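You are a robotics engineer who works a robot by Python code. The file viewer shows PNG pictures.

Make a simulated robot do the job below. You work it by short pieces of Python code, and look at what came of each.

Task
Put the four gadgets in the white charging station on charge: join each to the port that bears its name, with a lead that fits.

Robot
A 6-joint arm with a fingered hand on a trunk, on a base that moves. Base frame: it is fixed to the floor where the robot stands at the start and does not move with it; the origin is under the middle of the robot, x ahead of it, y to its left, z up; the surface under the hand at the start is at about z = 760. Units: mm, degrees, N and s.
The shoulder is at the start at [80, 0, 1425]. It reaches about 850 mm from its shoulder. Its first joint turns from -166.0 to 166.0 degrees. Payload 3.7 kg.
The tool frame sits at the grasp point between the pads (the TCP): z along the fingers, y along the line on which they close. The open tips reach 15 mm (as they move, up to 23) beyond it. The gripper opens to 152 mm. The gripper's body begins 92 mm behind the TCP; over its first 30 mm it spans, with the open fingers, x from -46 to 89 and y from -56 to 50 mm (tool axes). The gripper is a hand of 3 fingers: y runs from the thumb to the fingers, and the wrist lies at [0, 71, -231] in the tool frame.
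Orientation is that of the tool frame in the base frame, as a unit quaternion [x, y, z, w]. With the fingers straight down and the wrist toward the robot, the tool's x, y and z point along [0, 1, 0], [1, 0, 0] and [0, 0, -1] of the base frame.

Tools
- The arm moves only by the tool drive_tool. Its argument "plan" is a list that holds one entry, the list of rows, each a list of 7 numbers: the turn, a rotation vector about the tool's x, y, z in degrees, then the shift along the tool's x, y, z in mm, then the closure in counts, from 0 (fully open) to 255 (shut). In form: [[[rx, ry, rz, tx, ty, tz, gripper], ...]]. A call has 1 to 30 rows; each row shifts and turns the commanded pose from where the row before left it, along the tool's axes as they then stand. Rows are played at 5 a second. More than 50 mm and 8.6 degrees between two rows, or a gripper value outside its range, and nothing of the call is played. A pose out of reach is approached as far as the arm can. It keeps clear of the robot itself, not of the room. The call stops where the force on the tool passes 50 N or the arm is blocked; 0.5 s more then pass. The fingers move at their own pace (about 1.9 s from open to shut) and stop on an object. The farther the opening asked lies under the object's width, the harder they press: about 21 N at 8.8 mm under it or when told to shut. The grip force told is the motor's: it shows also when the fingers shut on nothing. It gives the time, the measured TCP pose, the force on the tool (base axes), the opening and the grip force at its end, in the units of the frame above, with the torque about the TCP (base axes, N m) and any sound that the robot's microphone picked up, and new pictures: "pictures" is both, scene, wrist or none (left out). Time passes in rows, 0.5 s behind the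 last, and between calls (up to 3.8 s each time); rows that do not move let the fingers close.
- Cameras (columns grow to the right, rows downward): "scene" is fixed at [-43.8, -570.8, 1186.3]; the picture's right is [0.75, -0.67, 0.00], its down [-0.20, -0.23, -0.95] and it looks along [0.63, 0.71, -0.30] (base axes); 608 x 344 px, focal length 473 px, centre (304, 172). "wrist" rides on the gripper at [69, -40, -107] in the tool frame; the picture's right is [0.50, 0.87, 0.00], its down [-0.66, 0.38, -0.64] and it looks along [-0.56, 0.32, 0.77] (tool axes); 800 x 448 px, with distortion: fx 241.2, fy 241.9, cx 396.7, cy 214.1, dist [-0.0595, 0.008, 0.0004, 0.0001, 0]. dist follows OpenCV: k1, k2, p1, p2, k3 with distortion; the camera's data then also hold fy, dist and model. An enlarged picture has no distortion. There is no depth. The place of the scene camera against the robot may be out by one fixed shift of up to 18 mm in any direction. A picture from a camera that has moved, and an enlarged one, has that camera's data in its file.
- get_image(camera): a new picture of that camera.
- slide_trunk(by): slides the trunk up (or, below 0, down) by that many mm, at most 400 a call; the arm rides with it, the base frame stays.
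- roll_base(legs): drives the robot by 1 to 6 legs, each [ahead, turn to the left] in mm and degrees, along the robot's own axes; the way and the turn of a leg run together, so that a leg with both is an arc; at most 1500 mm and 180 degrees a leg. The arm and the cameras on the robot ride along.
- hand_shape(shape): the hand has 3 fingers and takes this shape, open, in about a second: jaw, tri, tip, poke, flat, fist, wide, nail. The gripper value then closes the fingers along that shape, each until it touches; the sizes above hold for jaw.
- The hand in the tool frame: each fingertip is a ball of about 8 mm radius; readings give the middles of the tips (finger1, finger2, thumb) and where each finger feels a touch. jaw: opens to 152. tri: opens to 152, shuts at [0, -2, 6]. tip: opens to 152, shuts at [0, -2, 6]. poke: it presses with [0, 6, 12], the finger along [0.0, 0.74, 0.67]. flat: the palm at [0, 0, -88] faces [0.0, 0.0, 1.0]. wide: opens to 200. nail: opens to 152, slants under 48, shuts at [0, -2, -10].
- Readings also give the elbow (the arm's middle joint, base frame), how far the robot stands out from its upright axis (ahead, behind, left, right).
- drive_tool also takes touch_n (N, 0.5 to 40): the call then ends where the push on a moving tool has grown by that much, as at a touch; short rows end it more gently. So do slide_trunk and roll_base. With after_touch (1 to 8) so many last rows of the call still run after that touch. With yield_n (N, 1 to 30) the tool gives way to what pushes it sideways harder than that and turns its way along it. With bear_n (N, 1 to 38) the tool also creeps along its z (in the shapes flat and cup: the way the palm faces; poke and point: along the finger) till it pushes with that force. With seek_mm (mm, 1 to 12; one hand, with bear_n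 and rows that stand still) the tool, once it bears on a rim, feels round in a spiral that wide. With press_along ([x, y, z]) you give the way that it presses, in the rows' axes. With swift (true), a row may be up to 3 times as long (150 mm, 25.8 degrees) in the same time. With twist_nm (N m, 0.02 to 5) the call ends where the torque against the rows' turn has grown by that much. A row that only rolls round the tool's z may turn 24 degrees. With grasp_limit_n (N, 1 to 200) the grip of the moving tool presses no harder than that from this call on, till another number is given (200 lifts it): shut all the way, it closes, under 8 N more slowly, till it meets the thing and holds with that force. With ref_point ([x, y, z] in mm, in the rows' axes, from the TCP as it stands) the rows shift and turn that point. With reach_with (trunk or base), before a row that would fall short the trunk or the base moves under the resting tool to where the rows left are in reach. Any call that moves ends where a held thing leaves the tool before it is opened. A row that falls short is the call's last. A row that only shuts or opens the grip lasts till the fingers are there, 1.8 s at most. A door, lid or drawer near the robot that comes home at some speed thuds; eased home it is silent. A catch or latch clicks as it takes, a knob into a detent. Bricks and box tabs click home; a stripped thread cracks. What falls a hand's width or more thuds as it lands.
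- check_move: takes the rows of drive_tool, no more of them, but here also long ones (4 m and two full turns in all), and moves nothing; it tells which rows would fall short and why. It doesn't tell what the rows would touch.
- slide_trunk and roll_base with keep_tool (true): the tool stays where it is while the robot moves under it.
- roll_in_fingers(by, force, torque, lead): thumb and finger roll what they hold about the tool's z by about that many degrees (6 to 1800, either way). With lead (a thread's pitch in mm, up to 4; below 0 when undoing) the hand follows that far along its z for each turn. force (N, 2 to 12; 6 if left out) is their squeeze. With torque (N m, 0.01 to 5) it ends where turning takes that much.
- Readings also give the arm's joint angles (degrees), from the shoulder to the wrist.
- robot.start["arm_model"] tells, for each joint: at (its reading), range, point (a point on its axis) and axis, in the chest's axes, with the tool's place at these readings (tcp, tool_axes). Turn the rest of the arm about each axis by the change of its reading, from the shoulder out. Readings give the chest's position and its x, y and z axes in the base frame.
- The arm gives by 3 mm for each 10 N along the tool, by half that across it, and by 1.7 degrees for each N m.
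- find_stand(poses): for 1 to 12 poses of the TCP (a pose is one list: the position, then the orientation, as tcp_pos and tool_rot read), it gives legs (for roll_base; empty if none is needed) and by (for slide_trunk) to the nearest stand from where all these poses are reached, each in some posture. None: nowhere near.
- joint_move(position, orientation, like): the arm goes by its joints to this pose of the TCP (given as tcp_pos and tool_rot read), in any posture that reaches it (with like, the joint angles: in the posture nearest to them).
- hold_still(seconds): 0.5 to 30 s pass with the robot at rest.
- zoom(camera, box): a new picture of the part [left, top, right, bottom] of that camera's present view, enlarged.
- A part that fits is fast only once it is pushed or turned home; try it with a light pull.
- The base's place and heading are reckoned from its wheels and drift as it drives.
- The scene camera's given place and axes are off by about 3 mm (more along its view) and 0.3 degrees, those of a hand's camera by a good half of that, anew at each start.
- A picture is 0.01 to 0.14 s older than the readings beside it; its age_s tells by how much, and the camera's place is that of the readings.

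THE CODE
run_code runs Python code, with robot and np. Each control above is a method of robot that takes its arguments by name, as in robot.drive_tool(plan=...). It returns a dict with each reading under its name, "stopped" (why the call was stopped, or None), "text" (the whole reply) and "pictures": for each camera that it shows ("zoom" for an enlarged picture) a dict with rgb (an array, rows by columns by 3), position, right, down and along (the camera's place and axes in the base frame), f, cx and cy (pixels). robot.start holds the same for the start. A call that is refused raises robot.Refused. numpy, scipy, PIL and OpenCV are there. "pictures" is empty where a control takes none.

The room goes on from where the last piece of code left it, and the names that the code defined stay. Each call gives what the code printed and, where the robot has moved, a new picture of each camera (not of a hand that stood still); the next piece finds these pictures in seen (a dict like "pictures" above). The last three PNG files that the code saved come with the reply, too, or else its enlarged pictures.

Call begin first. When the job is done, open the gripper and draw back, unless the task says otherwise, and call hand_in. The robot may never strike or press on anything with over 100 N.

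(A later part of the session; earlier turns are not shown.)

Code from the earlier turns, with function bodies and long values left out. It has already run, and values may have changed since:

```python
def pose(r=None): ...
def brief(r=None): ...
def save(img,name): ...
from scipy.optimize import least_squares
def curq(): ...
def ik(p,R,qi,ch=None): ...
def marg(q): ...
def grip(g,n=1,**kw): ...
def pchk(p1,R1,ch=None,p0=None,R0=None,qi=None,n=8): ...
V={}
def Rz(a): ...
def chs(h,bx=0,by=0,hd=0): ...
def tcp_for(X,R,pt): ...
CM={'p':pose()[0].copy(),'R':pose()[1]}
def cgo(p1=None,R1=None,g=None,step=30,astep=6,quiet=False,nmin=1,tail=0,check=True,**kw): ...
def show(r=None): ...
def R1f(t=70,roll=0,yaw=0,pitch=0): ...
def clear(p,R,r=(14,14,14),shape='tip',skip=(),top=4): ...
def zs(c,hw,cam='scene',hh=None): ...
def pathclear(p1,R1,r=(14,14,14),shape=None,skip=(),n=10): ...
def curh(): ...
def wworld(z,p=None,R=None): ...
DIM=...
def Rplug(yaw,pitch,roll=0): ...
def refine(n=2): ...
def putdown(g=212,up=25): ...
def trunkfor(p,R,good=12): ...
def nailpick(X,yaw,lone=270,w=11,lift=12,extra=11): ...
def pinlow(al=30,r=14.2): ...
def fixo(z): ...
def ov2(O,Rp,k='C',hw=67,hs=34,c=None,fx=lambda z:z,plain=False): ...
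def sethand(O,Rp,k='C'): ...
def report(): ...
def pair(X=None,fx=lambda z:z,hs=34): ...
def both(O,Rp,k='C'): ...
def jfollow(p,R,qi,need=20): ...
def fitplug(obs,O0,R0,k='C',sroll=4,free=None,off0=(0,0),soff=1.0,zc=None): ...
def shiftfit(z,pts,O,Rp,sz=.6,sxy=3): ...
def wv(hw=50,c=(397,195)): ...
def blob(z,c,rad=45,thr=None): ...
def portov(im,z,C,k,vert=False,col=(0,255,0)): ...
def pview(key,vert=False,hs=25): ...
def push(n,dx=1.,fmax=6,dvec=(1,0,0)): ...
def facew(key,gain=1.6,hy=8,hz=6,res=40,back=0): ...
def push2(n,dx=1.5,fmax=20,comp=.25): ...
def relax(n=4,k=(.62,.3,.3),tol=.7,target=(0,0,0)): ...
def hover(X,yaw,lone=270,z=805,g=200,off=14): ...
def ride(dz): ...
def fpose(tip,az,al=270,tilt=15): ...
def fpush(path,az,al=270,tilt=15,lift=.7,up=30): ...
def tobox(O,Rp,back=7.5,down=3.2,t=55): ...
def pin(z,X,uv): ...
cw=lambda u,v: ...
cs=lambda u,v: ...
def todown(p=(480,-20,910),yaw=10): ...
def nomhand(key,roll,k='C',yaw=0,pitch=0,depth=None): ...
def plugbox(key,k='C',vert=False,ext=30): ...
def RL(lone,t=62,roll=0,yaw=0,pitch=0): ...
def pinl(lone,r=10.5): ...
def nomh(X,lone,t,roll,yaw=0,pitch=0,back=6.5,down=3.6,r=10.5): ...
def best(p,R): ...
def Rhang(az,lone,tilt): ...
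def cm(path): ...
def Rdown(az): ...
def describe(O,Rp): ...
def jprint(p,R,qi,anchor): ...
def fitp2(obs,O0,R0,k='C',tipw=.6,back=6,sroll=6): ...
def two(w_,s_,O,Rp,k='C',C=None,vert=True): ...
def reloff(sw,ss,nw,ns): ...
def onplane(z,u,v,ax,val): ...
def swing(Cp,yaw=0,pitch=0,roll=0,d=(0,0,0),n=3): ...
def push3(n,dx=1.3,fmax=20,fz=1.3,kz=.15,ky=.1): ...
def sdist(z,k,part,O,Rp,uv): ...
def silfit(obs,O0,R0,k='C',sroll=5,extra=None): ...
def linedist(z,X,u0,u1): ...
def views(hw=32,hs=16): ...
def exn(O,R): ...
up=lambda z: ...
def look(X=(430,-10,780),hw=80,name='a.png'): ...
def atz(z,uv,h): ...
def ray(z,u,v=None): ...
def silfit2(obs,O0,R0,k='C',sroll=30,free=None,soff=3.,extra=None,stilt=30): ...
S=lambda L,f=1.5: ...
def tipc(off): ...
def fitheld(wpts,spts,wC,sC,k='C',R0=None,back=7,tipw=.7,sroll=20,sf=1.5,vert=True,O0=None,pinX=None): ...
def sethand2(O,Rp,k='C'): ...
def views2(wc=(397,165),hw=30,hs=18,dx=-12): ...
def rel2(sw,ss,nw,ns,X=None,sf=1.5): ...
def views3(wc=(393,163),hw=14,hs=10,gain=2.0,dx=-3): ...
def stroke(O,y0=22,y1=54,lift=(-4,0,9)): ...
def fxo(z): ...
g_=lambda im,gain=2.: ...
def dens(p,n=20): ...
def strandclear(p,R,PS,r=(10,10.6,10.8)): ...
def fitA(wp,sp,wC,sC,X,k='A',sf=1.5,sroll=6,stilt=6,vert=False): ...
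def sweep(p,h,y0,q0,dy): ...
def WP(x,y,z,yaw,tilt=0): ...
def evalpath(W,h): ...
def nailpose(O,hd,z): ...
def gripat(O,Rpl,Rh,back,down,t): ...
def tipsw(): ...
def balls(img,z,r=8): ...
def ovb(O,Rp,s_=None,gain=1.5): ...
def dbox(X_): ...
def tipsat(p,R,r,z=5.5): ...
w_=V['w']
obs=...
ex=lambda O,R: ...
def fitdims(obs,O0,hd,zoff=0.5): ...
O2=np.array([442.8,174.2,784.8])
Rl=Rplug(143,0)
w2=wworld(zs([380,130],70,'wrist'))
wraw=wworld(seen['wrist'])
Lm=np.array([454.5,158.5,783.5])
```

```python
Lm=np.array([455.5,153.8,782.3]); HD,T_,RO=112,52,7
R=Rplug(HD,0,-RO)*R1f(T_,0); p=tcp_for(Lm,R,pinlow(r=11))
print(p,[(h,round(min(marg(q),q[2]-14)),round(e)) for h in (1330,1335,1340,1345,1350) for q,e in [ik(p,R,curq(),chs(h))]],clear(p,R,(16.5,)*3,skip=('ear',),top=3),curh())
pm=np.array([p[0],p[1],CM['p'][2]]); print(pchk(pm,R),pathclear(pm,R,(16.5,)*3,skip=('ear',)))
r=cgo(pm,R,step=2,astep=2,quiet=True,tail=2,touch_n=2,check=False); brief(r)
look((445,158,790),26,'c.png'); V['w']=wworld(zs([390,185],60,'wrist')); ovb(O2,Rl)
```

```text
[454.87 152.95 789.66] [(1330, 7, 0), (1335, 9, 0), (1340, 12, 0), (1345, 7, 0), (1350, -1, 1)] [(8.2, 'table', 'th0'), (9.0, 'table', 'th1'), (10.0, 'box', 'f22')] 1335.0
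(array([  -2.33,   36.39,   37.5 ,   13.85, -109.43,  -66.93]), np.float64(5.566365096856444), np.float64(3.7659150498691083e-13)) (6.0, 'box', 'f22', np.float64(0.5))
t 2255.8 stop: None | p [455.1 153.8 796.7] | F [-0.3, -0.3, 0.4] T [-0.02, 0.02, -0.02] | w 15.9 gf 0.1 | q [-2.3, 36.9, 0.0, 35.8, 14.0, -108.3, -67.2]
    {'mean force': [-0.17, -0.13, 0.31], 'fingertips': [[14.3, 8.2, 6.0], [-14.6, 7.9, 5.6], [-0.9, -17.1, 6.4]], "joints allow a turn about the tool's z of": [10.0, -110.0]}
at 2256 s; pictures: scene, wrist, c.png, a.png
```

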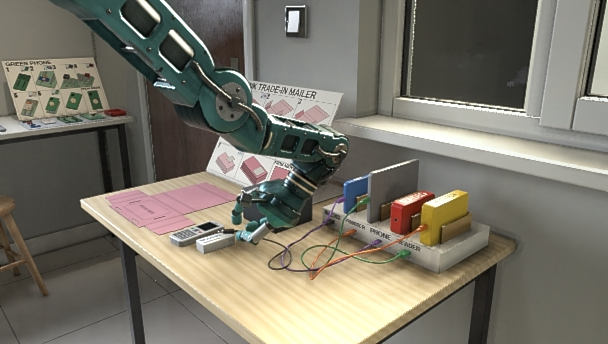

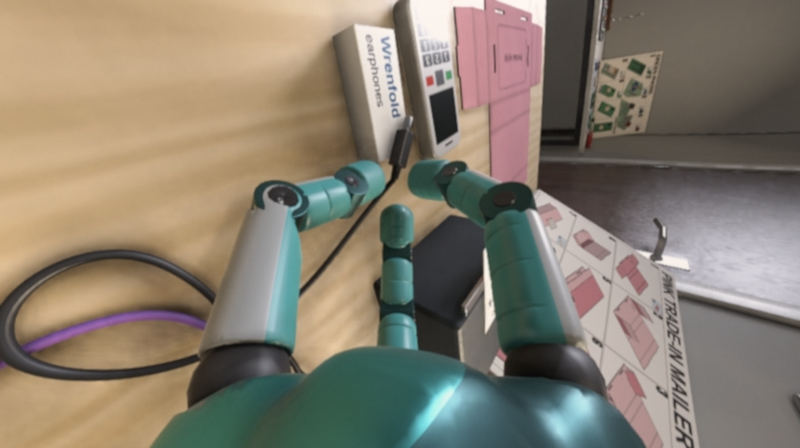

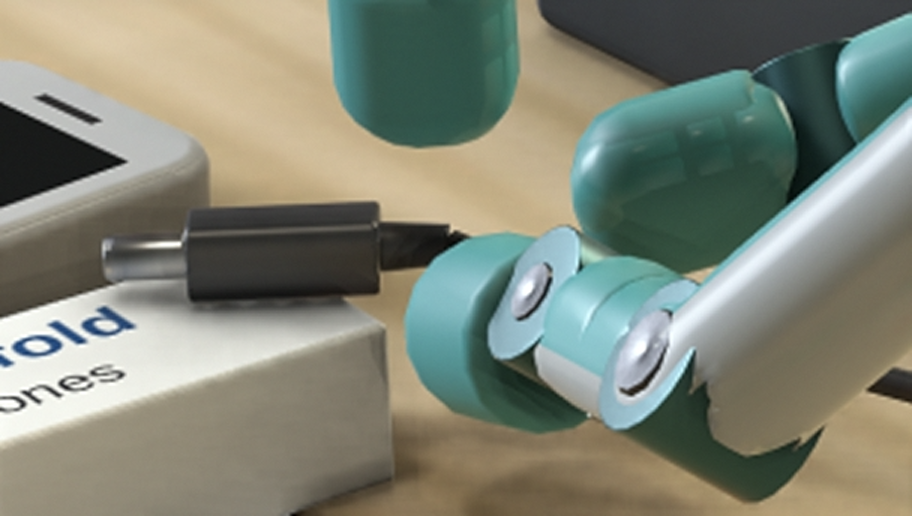

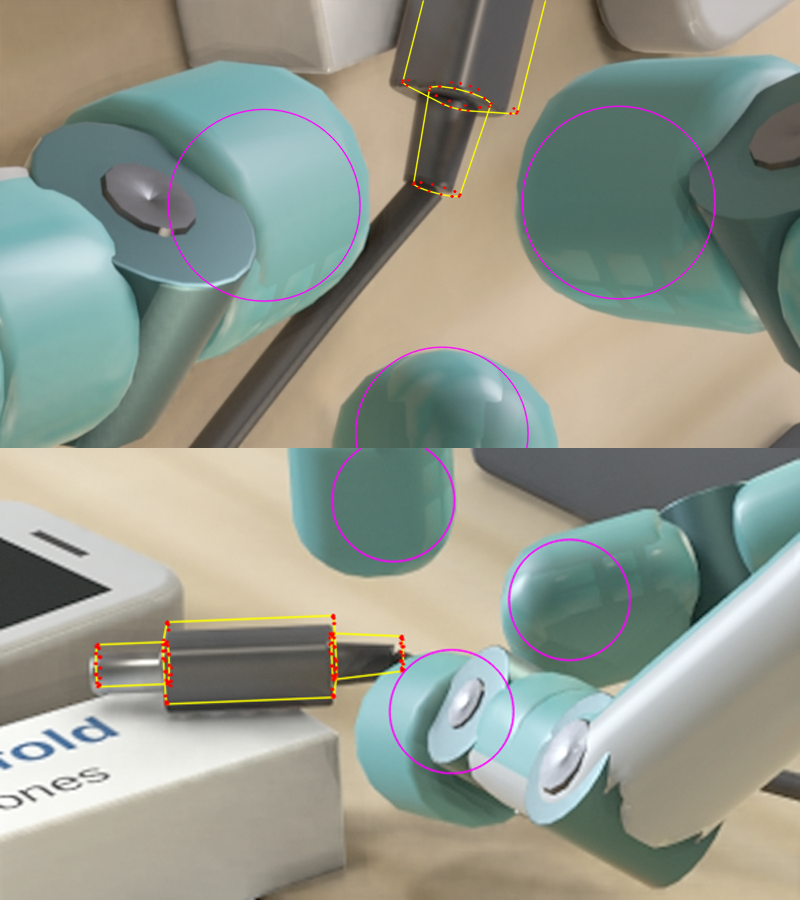

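```python
r=cgo(p+[0,0,1.],R,step=1.5,quiet=True,tail=2,touch_n=2,check=False); brief(r)
r=grip(236,3,grasp_limit_n=2.5); brief(r)
look((445,158,790),26,'c.png'); V['w']=wworld(zs([390,185],60,'wrist')); ovb(O2,Rl)
```

```text
t 2257.6 stop: None | p [454.8 153.2 790.1] | F [-0.7, 0.5, -0.3] T [0.0, -0.01, 0.0] | w 15.9 gf 0.0 | q [-2.3, 38.2, 0.0, 31.3, 13.8, -105.3, -68.0]
    {'mean force': [0.26, 0.03, -0.12], 'fingertips': [[14.3, 8.2, 6.0], [-14.6, 7.9, 5.6], [-0.9, -17.1, 6.4]], "joints allow a turn about the tool's z of": [0.0, -110.0]}
t 2258.9 stop: None | p [454.8 153.2 790.1] | F [-0.4, 0.7, 0.3] T [0.0, 0.0, 0.01] | w 12.7 gf 0.1 | q [-2.3, 38.2, 0.0, 31.3, 13.8, -105.3, -68.0]
    {'mean force': [-0.06, -0.14, -0.02], 'fingertips': [[11.7, 7.2, 4.9], [-12.1, 7.2, 6.2], [0.4, -14.0, 5.9]], "joints allow a turn about the tool's z of": [0.0, -110.0]}
at 2259 s; pictures: scene, wrist, c.png, a.png
```

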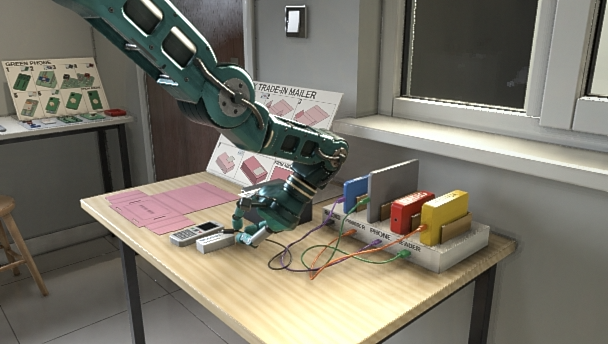

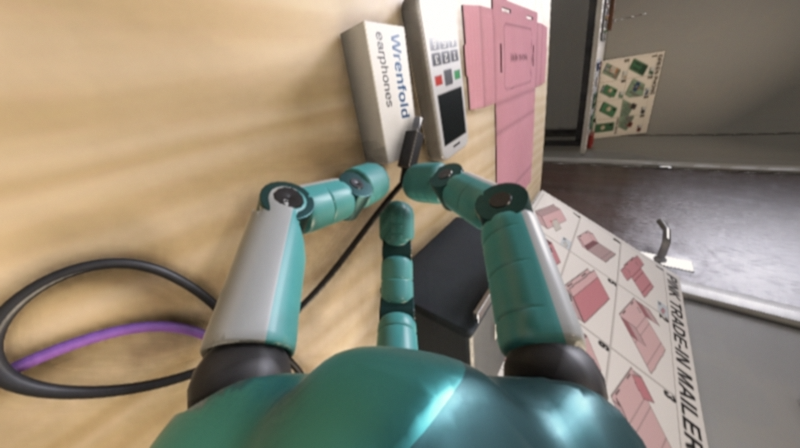

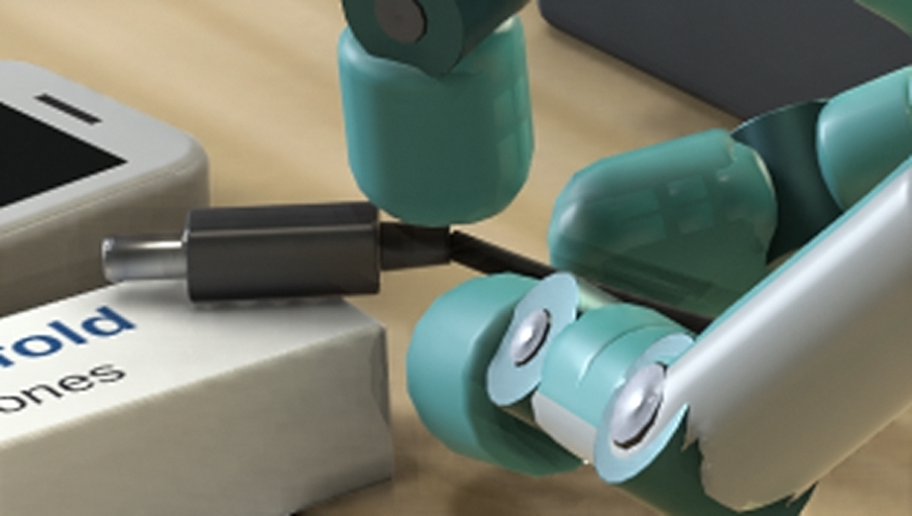

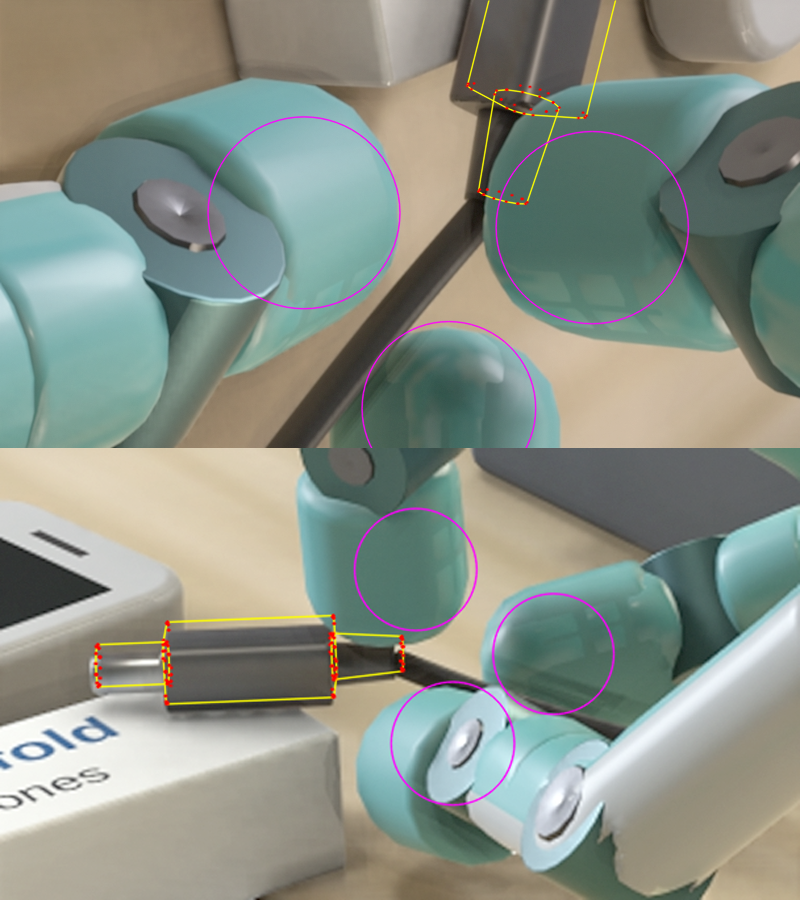

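```python
r=grip(241,3); show()
r=grip(246,3); show()
look((445,158,790),26,'c.png'); V['w']=wworld(zs([390,185],60,'wrist')); ovb(O2,Rl)
```

```text
z [454.8, 153.2, 790.1] F [-0.11, -0.29, -0.04] w 12.1 gf 2.2 tips [[9.4, 6.3, 4.7], [-9.0, 4.3, 4.9], [0.3, -12.5, 5.2]] touch None 
z [454.8, 153.2, 790.1] F [-0.06, -0.43, 0.11] w 12.0 gf 3.0 tips [[9.4, 6.3, 4.7], [-9.0, 4.3, 4.9], [0.3, -12.5, 5.2]] touch None
at 2261 s; pictures: scene, wrist, c.png, a.png
```

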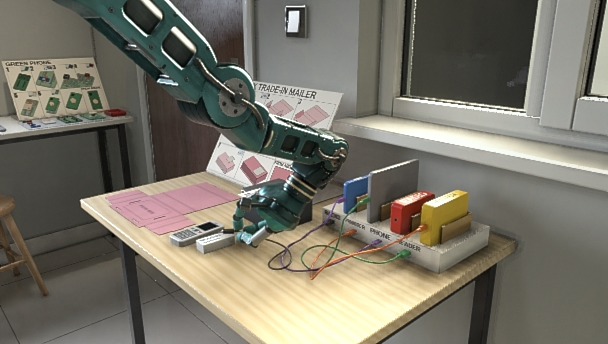

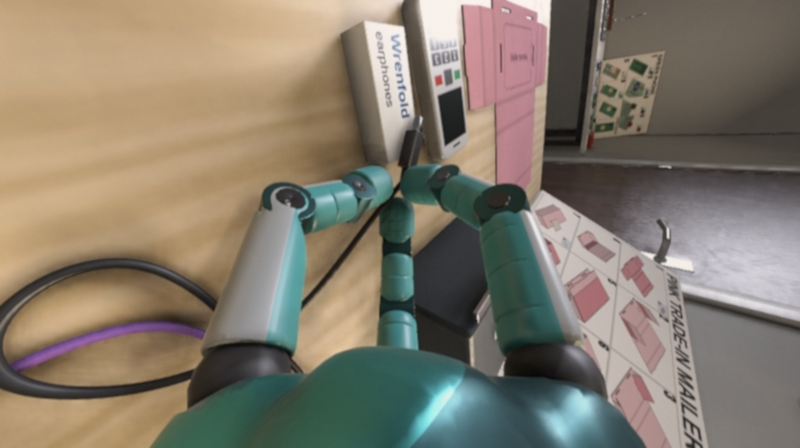

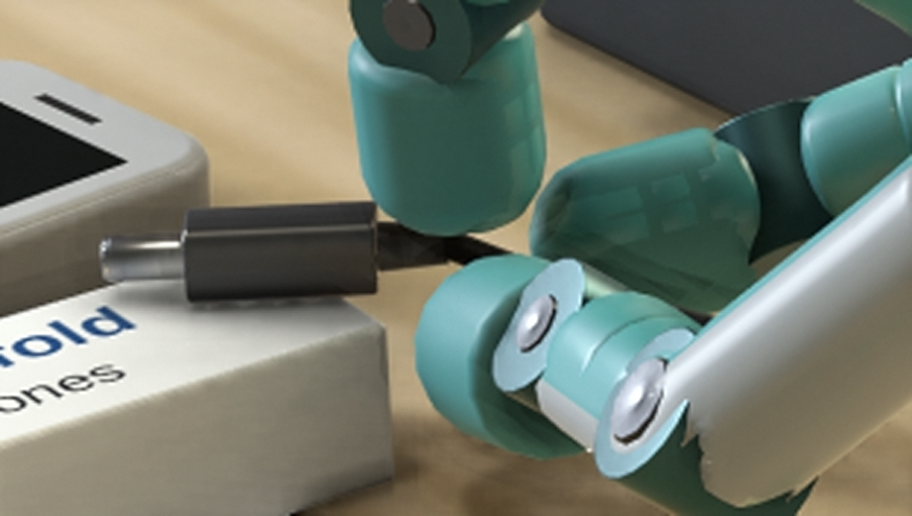

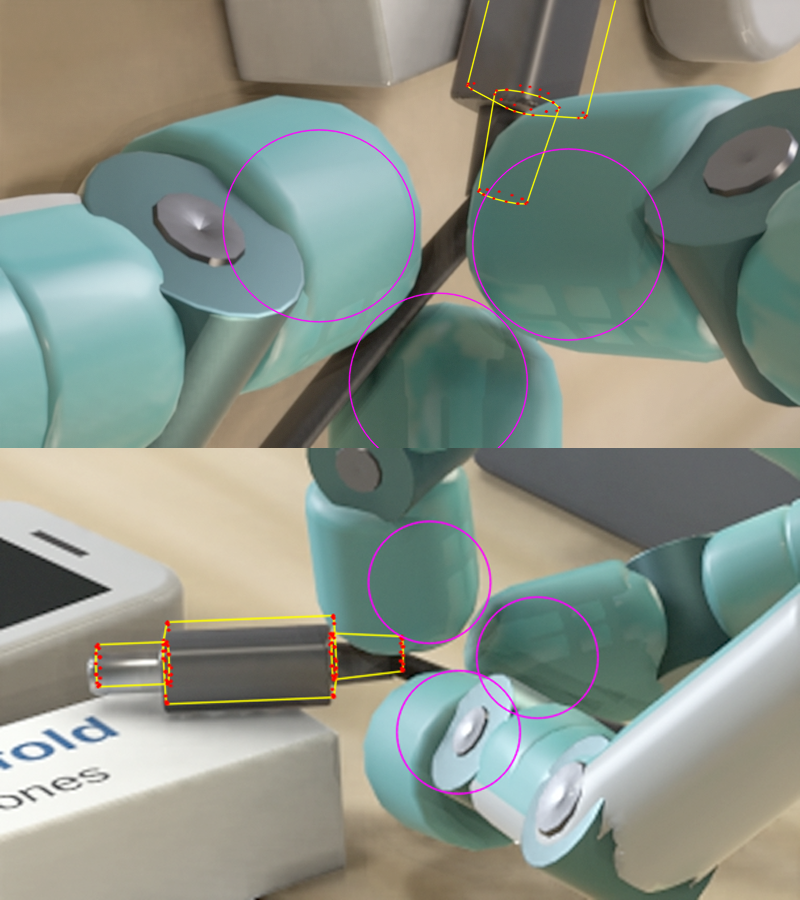

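```python
p1=CM['p']+[-7,-10,.3]; print(pchk(CM['p']+[-14,-19,.3],CM['R']))
r=cgo(p1,step=1.5,quiet=True,tail=2,touch_n=2,check=False); show()
look((440,158,790),26,'c.png')
p1=CM['p']+[-7,-9,0]
r=cgo(p1,step=1.5,quiet=True,tail=2,touch_n=2,check=False); show()
look((435,155,790),26,'a.png'); V['w']=wworld(zs([400,155],60,'wrist')); save(g_(V['w']['rgb'],1.6),'b.png')
```

```text
(array([  -0.03,   32.61,   42.91,   12.58, -111.52,  -68.85]), np.float64(3.4809374948282397), np.float64(9.67162285541123e-12))
z [447.1, 143.5, 788.9] F [0.18, 0.1, 0.14] w 12.0 gf 2.4 tips [[9.4, 6.3, 4.7], [-9.0, 4.3, 4.9], [0.3, -12.5, 5.2]] touch None 
z [442.1, 132.5, 789.3] F [0.24, -0.14, 0.37] w 12.0 gf 2.6 tips [[9.4, 6.3, 4.7], [-9.0, 4.3, 4.9], [0.3, -12.5, 5.2]] touch None
at 2265 s; pictures: scene, wrist, c.png, a.png, b.png
```

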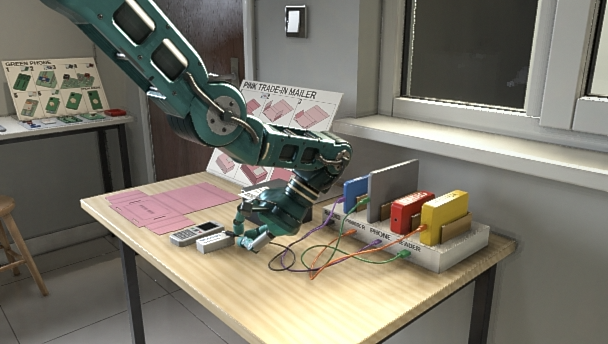

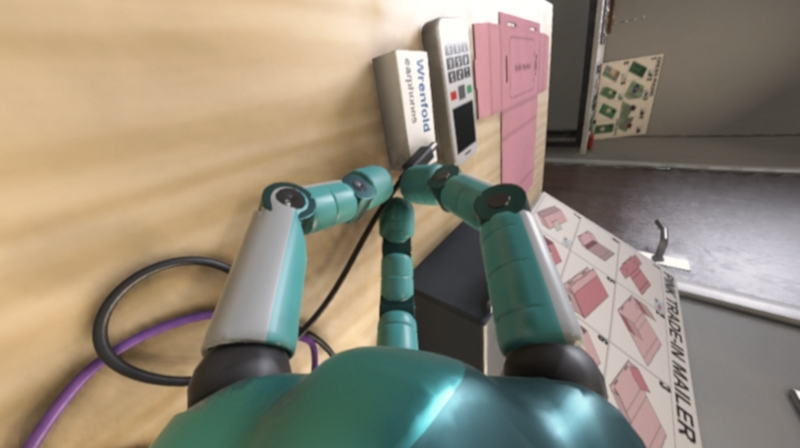

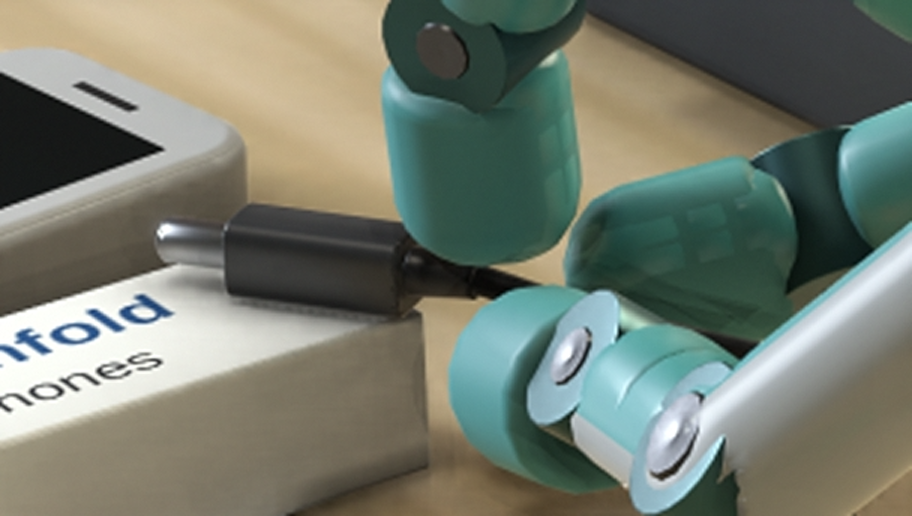

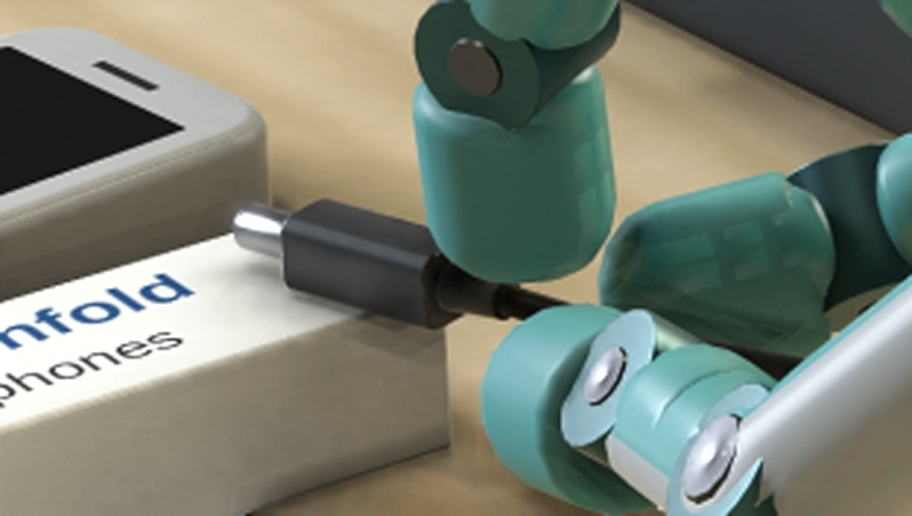

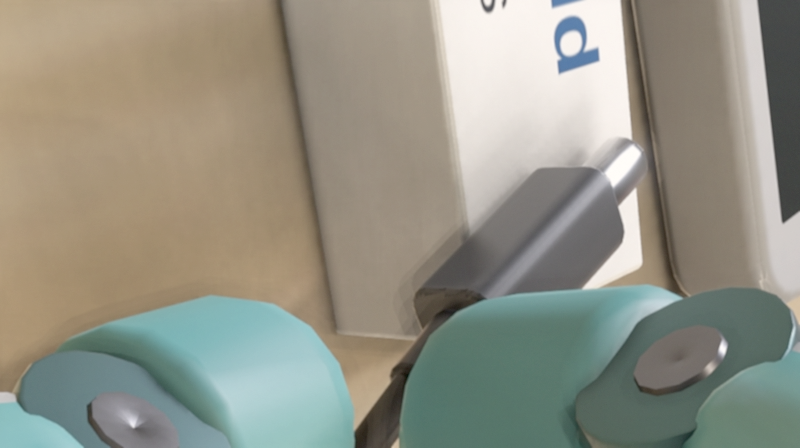

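```python
w_=V['w']; s_=fxo(V['os'])
obs=[(w_,0,uv) for uv in [(415,296),(475,231),(539,169),(590,167),(624,235),(585,285),(419,323)]]+[(w_,2,uv) for uv in [(391,372),(430,322)]]+[(w_,1,uv) for uv in [(590,163),(620,138),(647,160),(620,202)]]
obs2=[(s_,0,(uv[0]/1.5,uv[1]/1.5)) for uv in [(330,199),(420,226),(284,225),(284,284),(430,328)]]+[(s_,1,(uv[0]/1.5,uv[1]/1.5)) for uv in [(233,225),(253,203),(245,247)]]+[(s_,2,(uv[0]/1.5,uv[1]/1.5)) for uv in [(497,318)]]
for ob,kw in ((obs,{}),(obs+obs2,dict(free=s_,soff=2))):
    ex=lambda O,R:[(O[2]-784.8)/1.,R.apply([1,0,0])[2]*22/1.]
    O2,R2=silfit2(ob,np.array([435,158,784.8]),Rplug(100,0),'B',extra=ex,sroll=5,**kw); print(R2.as_euler('ZYX',degrees=True))
    print([R2.inv().apply(t-O2).round(1) for t in tipsw()])
print([atz(w_,uv,O2[2]-4.5).round(1) for uv in [(435,0),(466,230),(641,266)]],atz(w_,(336,333),O2[2]-24.8).round(1))
ovb(O2,R2,V['os2']); print(CM['p'],pose()[0])
```

```text
res [-0.04  0.17  0.03  0.11 -0.02 -0.08  0.08 -0.07 -0.06 -0.37 -0.08  0.03 -0.19 -0.03 -0.03] off [0. 0.]
O [432.1 155.1 784.7] axis [-0.26  0.96 -0.01] wide az -164.9
[105.14   0.84   1.94]
[array([-12.3,  -1.3,  12.1]), array([-21.2, -12. ,  -0.1]), array([-23.4,   6.8,  -3.6])]
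res [-0.06  0.16  0.    0.23  0.04 -0.08  0.1  -0.08 -0.04 -0.31 -0.16 -0.04 -0.19 -0.02 -0.18 -0.14  0.08  0.03  0.12 -0.08 -0.24 -0.13 -0.03 -0.03] off [ 0.05 -0.02]
O [432.1 155.2 784.6] axis [-0.26  0.96 -0.01] wide az -164.7
[105.29   0.41   5.62]
[array([-12.3,  -0.4,  12.4]), array([-21.4, -11.8,   1. ]), array([-23.5,   6.7,  -3.7])]
[array([404.1, 164.4, 780.1]), array([424.9, 163.6, 780.1]), array([437.4, 191.7, 780.1])] [436.4 163.6 759.8]
[440.87 133.95 790.96] [442.1 132.5 789.3]
at 2265 s; pictures: a.png
```

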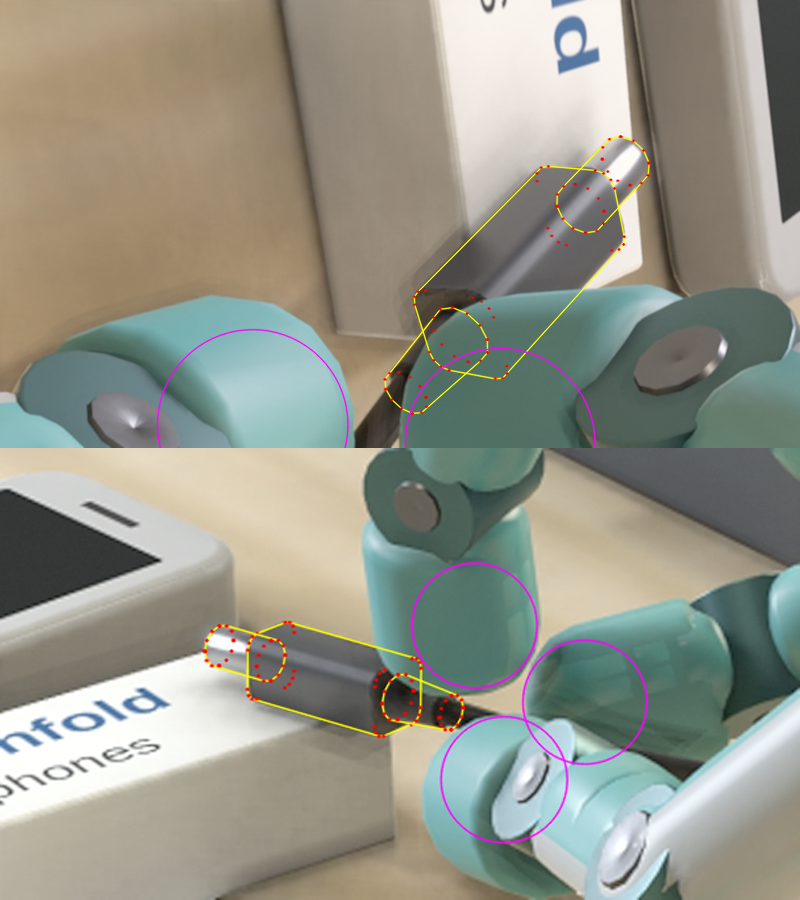

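```python
d=Rplug(105,0).apply([1,0,0]); r=cgo(CM['p']+d*4.5+[-.5,0,.3],step=1,quiet=True,tail=2,touch_n=2,check=False); show()
On=O2+d*4.5+[-.5,0,0]
for hd,t,ro in ((105,55,4),(105,58,4),(105,60,3),(105,62,3),(108,58,5),(102,60,2)):
    p,R=gripat(On,Rplug(104,0),Rplug(hd,0,-ro),6.5,2,t)
    b=max((round(min(marg(q),q[2]-14) if e<.5 else -e,1),h) for h in range(1300,1380,5) for q,e in [ik(p,R,curq(),chs(h))])
    q,e=ik(p,R,curq())
    print(hd,t,ro,p.round(1),[Rplug(104,0).inv().apply(x-On).round(1).tolist() for x in tipsat(p,R,12)],b,round(marg(q),1),round(e),clear(p,R,(15,)*3,skip=('ear',),top=1))
look((435,155,790),26,'a.png'); V['w']=wworld(zs([400,165],60,'wrist')); save(g_(V['w']['rgb'],1.6),'b.png')
```

```text
z [440.8, 137.7, 790.7] F [-0.03, -0.24, 0.09] w 12.0 gf 2.4 tips [[9.4, 6.3, 4.7], [-9.0, 4.3, 4.9], [0.3, -12.5, 5.2]] touch None 
105 55 4 [431.8 152.2 789.9] [[3.9, 1.2, 12.0], [-6.2, -10.4, -2.0], [-6.6, 10.3, -3.4]] (np.float64(11.7), 1360) 1.9 0 [(9.9, 'table', 'th0')]
105 58 4 [431.9 151.8 789.9] [[3.2, 1.2, 12.5], [-6.2, -10.4, -2.0], [-6.5, 10.3, -3.4]] (np.float64(11.1), 1350) 4.3 0 [(9.0, 'table', 'th1')]
105 60 3 [432.1 151.6 789.8] [[2.7, 0.9, 12.9], [-6.1, -10.4, -2.1], [-6.5, 10.3, -3.2]] (np.float64(10.1), 1340) 7.2 0 [(8.8, 'table', 'th1')]
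105 62 3 [432.1 151.4 789.8] [[2.1, 0.9, 13.2], [-6.1, -10.4, -2.1], [-6.5, 10.3, -3.2]] (np.float64(7.9), 1330) 12.0 0 [(8.1, 'table', 'th1')]
108 58 5 [431.8 151.8 789.9] [[3.1, 1.9, 12.5], [-5.6, -10.4, -1.8], [-7.1, 10.3, -3.6]] (np.float64(10.7), 1345) 5.8 0 [(8.5, 'table', 'th1')]
102 60 2 [432.1 151.6 789.8] [[2.7, 0.2, 12.9], [-6.7, -10.4, -2.3], [-6.0, 10.3, -3.0]] (np.float64(10.4), 1345) 5.3 0 [(9.4, 'table', 'th1')]
at 2267 s; pictures: scene, wrist, a.png, b.png
```

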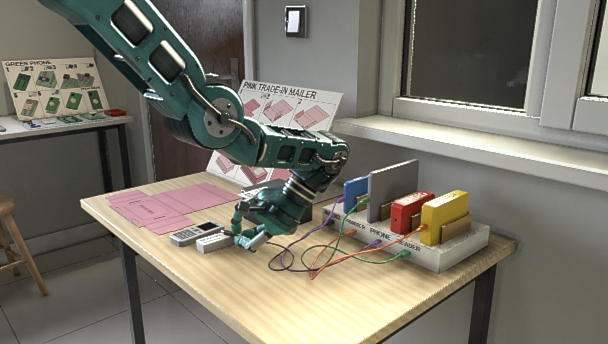

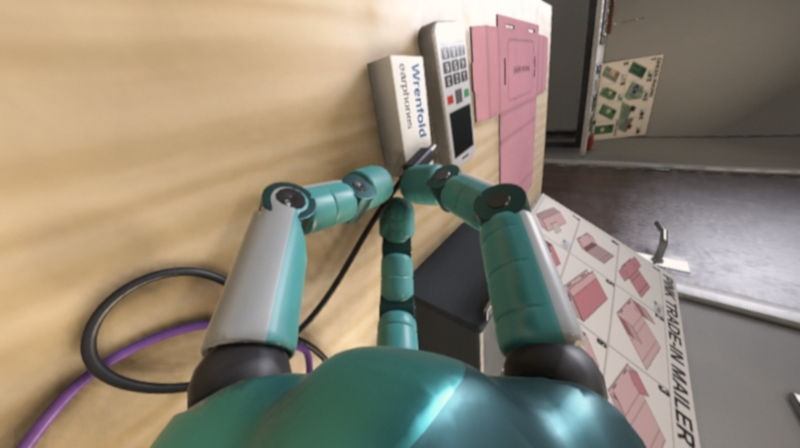

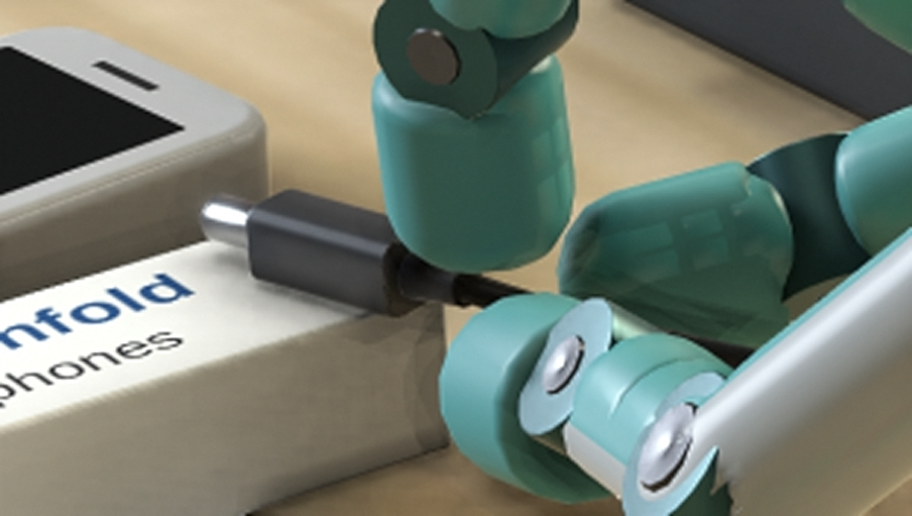

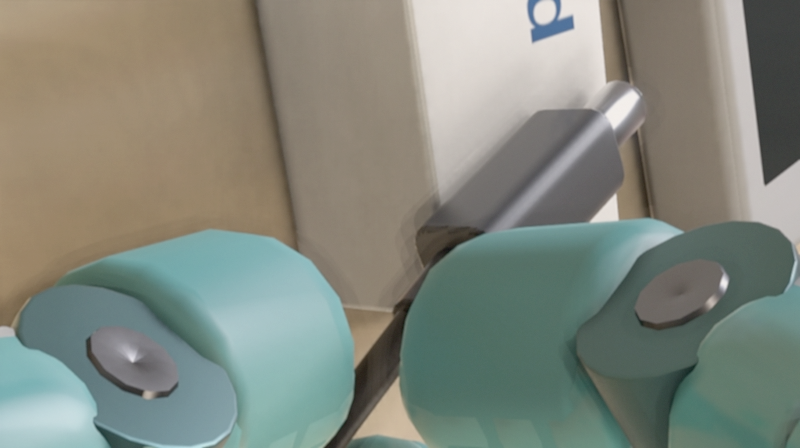

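```python
lft=Rplug(108,0).apply([0,1,0])
r=cgo(CM['p']+lft*1.,g=235,step=.5,quiet=True,tail=4,check=False); show()
look((435,155,790),26,'a.png'); V['w']=wworld(zs([400,170],60,'wrist')); save(g_(V['w']['rgb'],1.6),'b.png')
```

```text
z [439.1, 136.4, 790.1] F [-0.08, 0.09, 0.15] w 12.8 gf 0.1 tips [[11.8, 6.7, 5.6], [-12.3, 7.3, 5.8], [-0.2, -14.2, 5.9]] touch None
at 2268 s; pictures: scene, wrist, a.png, b.png
```

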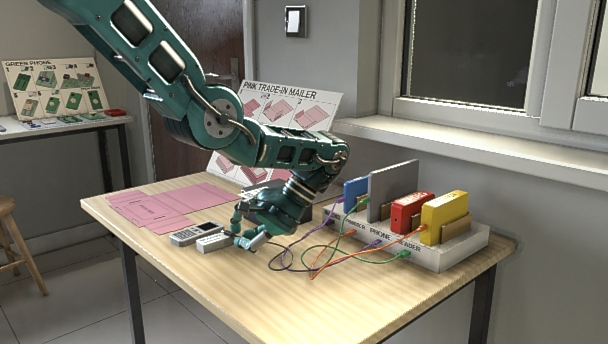

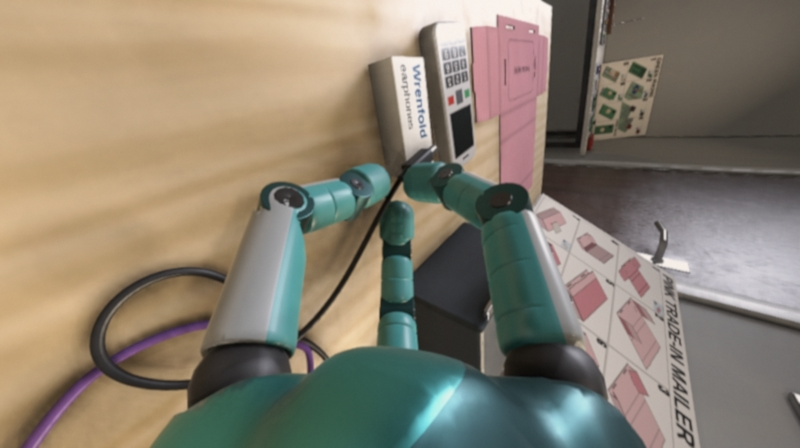

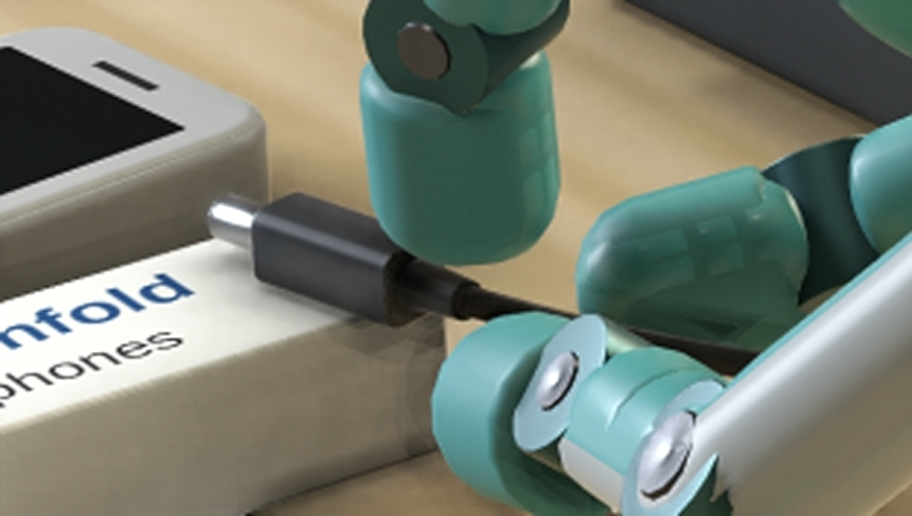

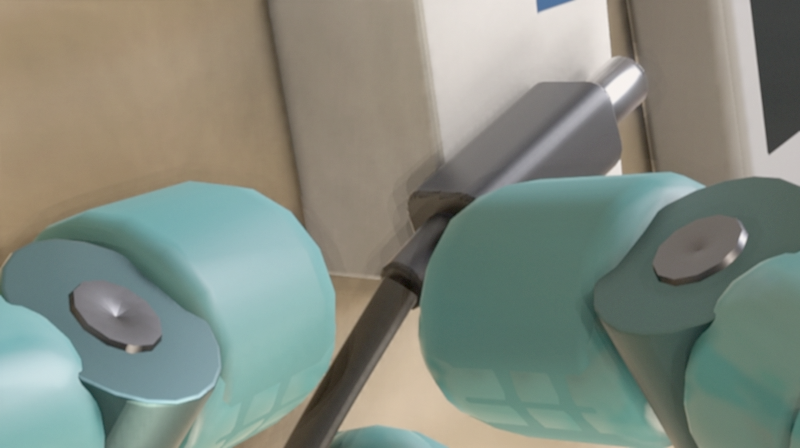

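```python
w_=V['w']; s_=fxo(V['os'])
obs=[(w_,0,uv) for uv in [(410,196),(475,139),(540,83),(590,82),(621,152),(600,174),(414,226)]]+[(w_,2,uv) for uv in [(383,270),(417,305),(420,228)]]+[(w_,1,uv) for uv in [(594,78),(620,57),(647,80),(618,122)]]
obs2=[(s_,0,(uv[0]/1.5,uv[1]/1.5)) for uv in [(297,193),(375,220),(253,220),(254,277),(390,325)]]+[(s_,1,(uv[0]/1.5,uv[1]/1.5)) for uv in [(207,217),(228,194),(218,239)]]+[(s_,2,(uv[0]/1.5,uv[1]/1.5)) for uv in [(458,319),(478,284)]]
ex=lambda O,R:[((O+R.apply([5,0,0]))[2]-784.8)/.7,R.apply([1,0,0])[2]*22/3.]
O2,R2=silfit2(obs+obs2,np.array([431,158,784.8]),Rplug(103,0),'B',extra=ex,sroll=5,free=s_,soff=2); print(R2.as_euler('ZYX',degrees=True))
Rl=Rplug(R2.as_euler('ZYX',degrees=True)[0],0)
print([Rl.inv().apply(t-O2).round(1) for t in tipsw()])
print([atz(w_,uv,780.3).round(1) for uv in [(417,0),(443,160)]])
print([atz(w_,(300,440),h).round(1) for h in (784,782,780)])
ovb(O2,R2,V['os2']); print(CM['p'],pose()[0])
```

```text
res [ 0.03 -0.04 -0.07  0.21  0.05 -0.43  0.09 -0.17 -0.06 -0.07 -0.35 -0.1  -0.09 -0.12  0.07 -0.18 -0.11 -0.   -0.03  0.05 -0.02 -0.12 -0.13 -0.15 -0.01  0.01] off [-0.09  0.03]
O [429.8 159.3 784. ] axis [-0.2   0.98 -0.  ] wide az -168.4
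[101.62   0.02   8.17]
[array([-10.2,  -0.7,  14.4]), array([-19.9, -17.2,  -0.3]), array([-24.4,   6.8,  -3.5])]
[array([409.3, 163.9, 780.3]), array([424. , 163.7, 780.3])]
[array([439.6, 135.4, 784. ]), array([440.7, 137.1, 782. ]), array([441.9, 138.8, 780. ])]
[438.25 137.99 791.26] [439.1 136.4 790.1]
at 2268 s; pictures: a.png
```

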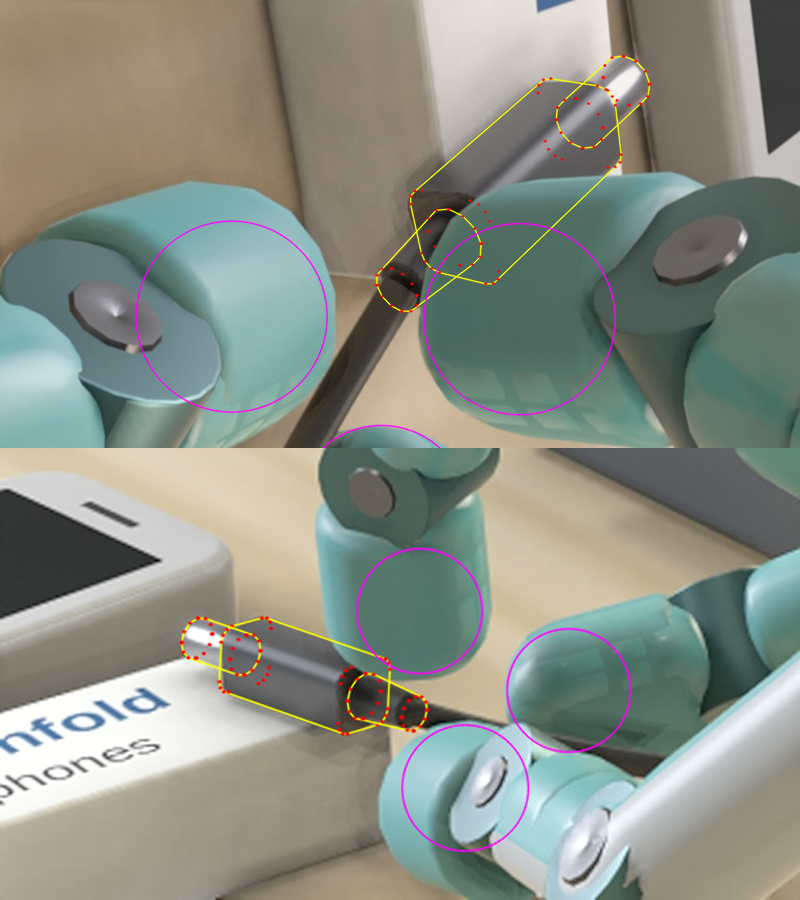

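```python
def gripat2(O,Rpl,Rh,off,t,r=13.9):
    Rq=Rh*R1f(t,0); return tcp_for(O+Rpl.apply(off),Rq,pinlow(r=r)+[0,0,.8]),Rq
pa,Ra=gripat2(O2,Rl,Rplug(108,0,-4),[-13,-1.3,-2.2],57); pb,Rb_=gripat2(O2,Rl,Rplug(105,0,-3),[-7.6,0.3,-2.8],60)
print(pchk(pa,Ra),pchk(pb,Rb_,p0=pa,R0=Ra),clear(pb,Rb_,(14,)*3,top=3))
r=cgo(pa,Ra,step=1.5,astep=1,quiet=True,tail=2,touch_n=2,check=False); show()
look((435,155,790),26,'c.png'); V['w']=wworld(zs([400,175],60,'wrist')); ovb(O2,R2)
```

```text
(array([   0.63,   34.41,   35.37,   17.38, -109.94,  -67.47]), np.float64(3.5994499802934428), np.float64(4.469284605501929e-12)) (array([   1.57,   34.84,   31.8 ,   20.57, -108.48,  -67.11]), np.float64(5.228213481380905), np.float64(6.729912046323017e-13)) [(-0.7, 'ear', 'f20'), (2.9, 'ear', 'th0'), (9.4, 'ear', 'f10')]
z [434.6, 145.1, 790.0] F [-0.14, -0.23, -0.09] w 12.8 gf 0.1 tips [[11.8, 6.7, 5.6], [-12.3, 7.3, 5.8], [-0.2, -14.2, 5.9]] touch None
at 2270 s; pictures: scene, wrist, c.png, a.png
```

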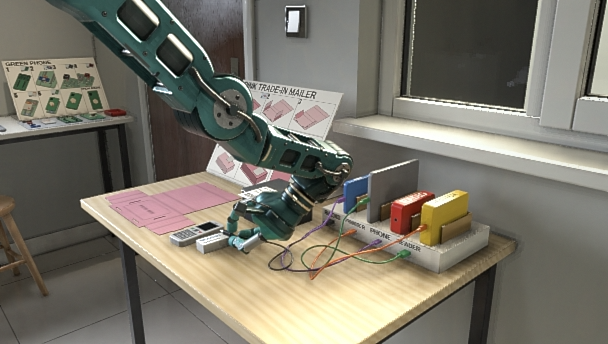

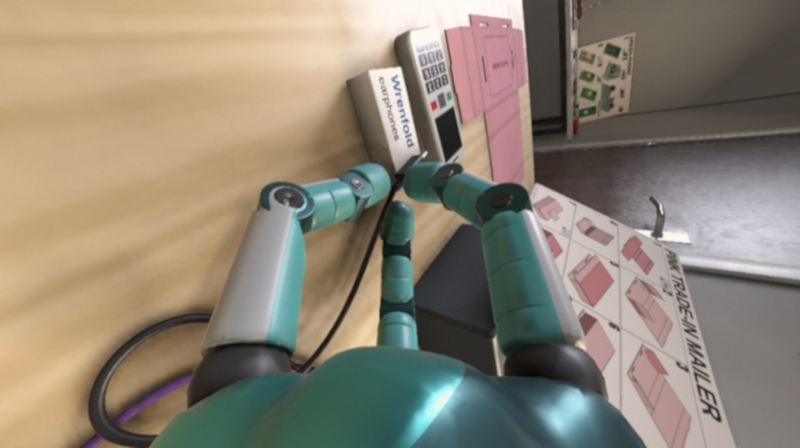

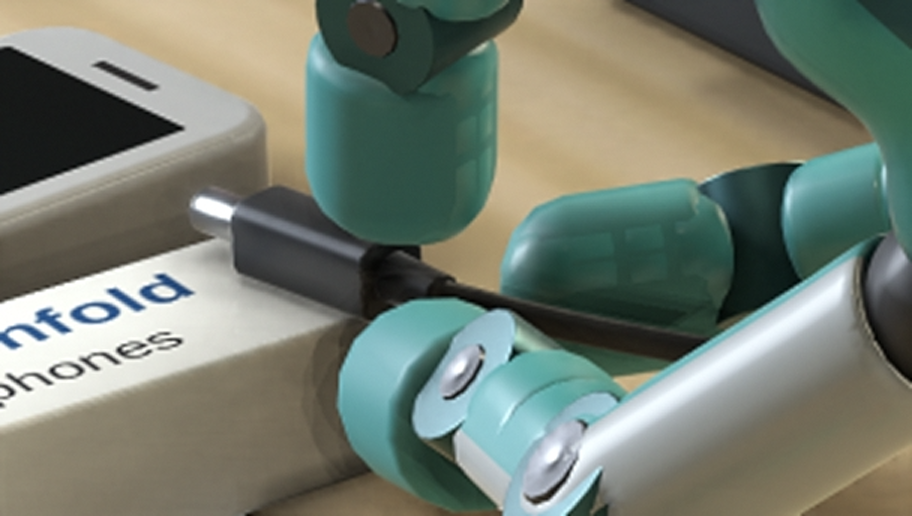

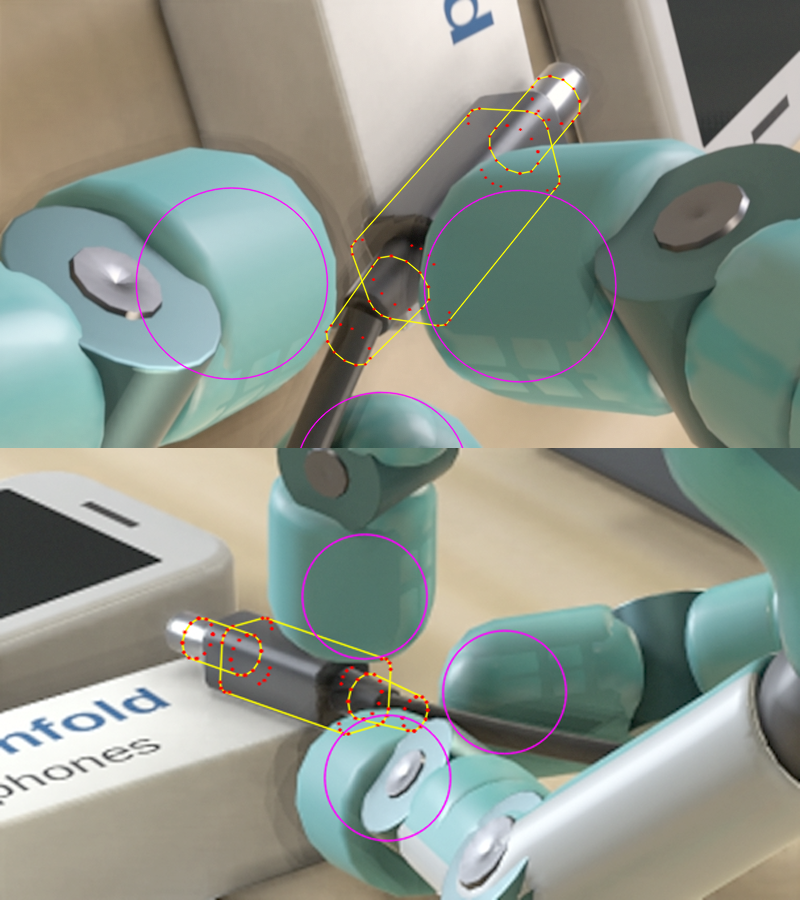

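```python
r=grip(245,3); show()
d=Rl.apply([1,0,0]); r=cgo(CM['p']-d*7+[.7,0,0],step=1,quiet=True,tail=2,touch_n=2,check=False); show()
look((435,155,790),26,'c.png')
r=cgo(CM['p']+lft*1.,g=235,step=.5,quiet=True,tail=4,check=False); show()
look((435,155,790),26,'a.png'); V['w']=wworld(zs([400,175],60,'wrist')); save(g_(V['w']['rgb'],1.6),'b.png')
```

```text
z [434.6, 145.2, 790.0] F [-0.07, -0.11, -0.15] w 9.9 gf 1.9 tips [[8.4, 5.1, 4.8], [-8.8, 5.1, 4.7], [0.3, -11.3, 4.7]] touch None 
z [434.7, 137.5, 789.6] F [0.01, 0.14, -0.14] w 9.9 gf 2.9 tips [[8.4, 5.1, 4.8], [-8.8, 5.1, 4.7], [0.3, -11.3, 4.7]] touch None 
z [434.0, 135.5, 791.1] F [0.16, -0.01, -0.16] w 11.2 gf 0.0 tips [[13.1, 6.9, 6.3], [-13.0, 7.0, 5.9], [-0.3, -13.9, 5.4]] touch None
at 2275 s; pictures: scene, wrist, c.png, a.png, b.png
```

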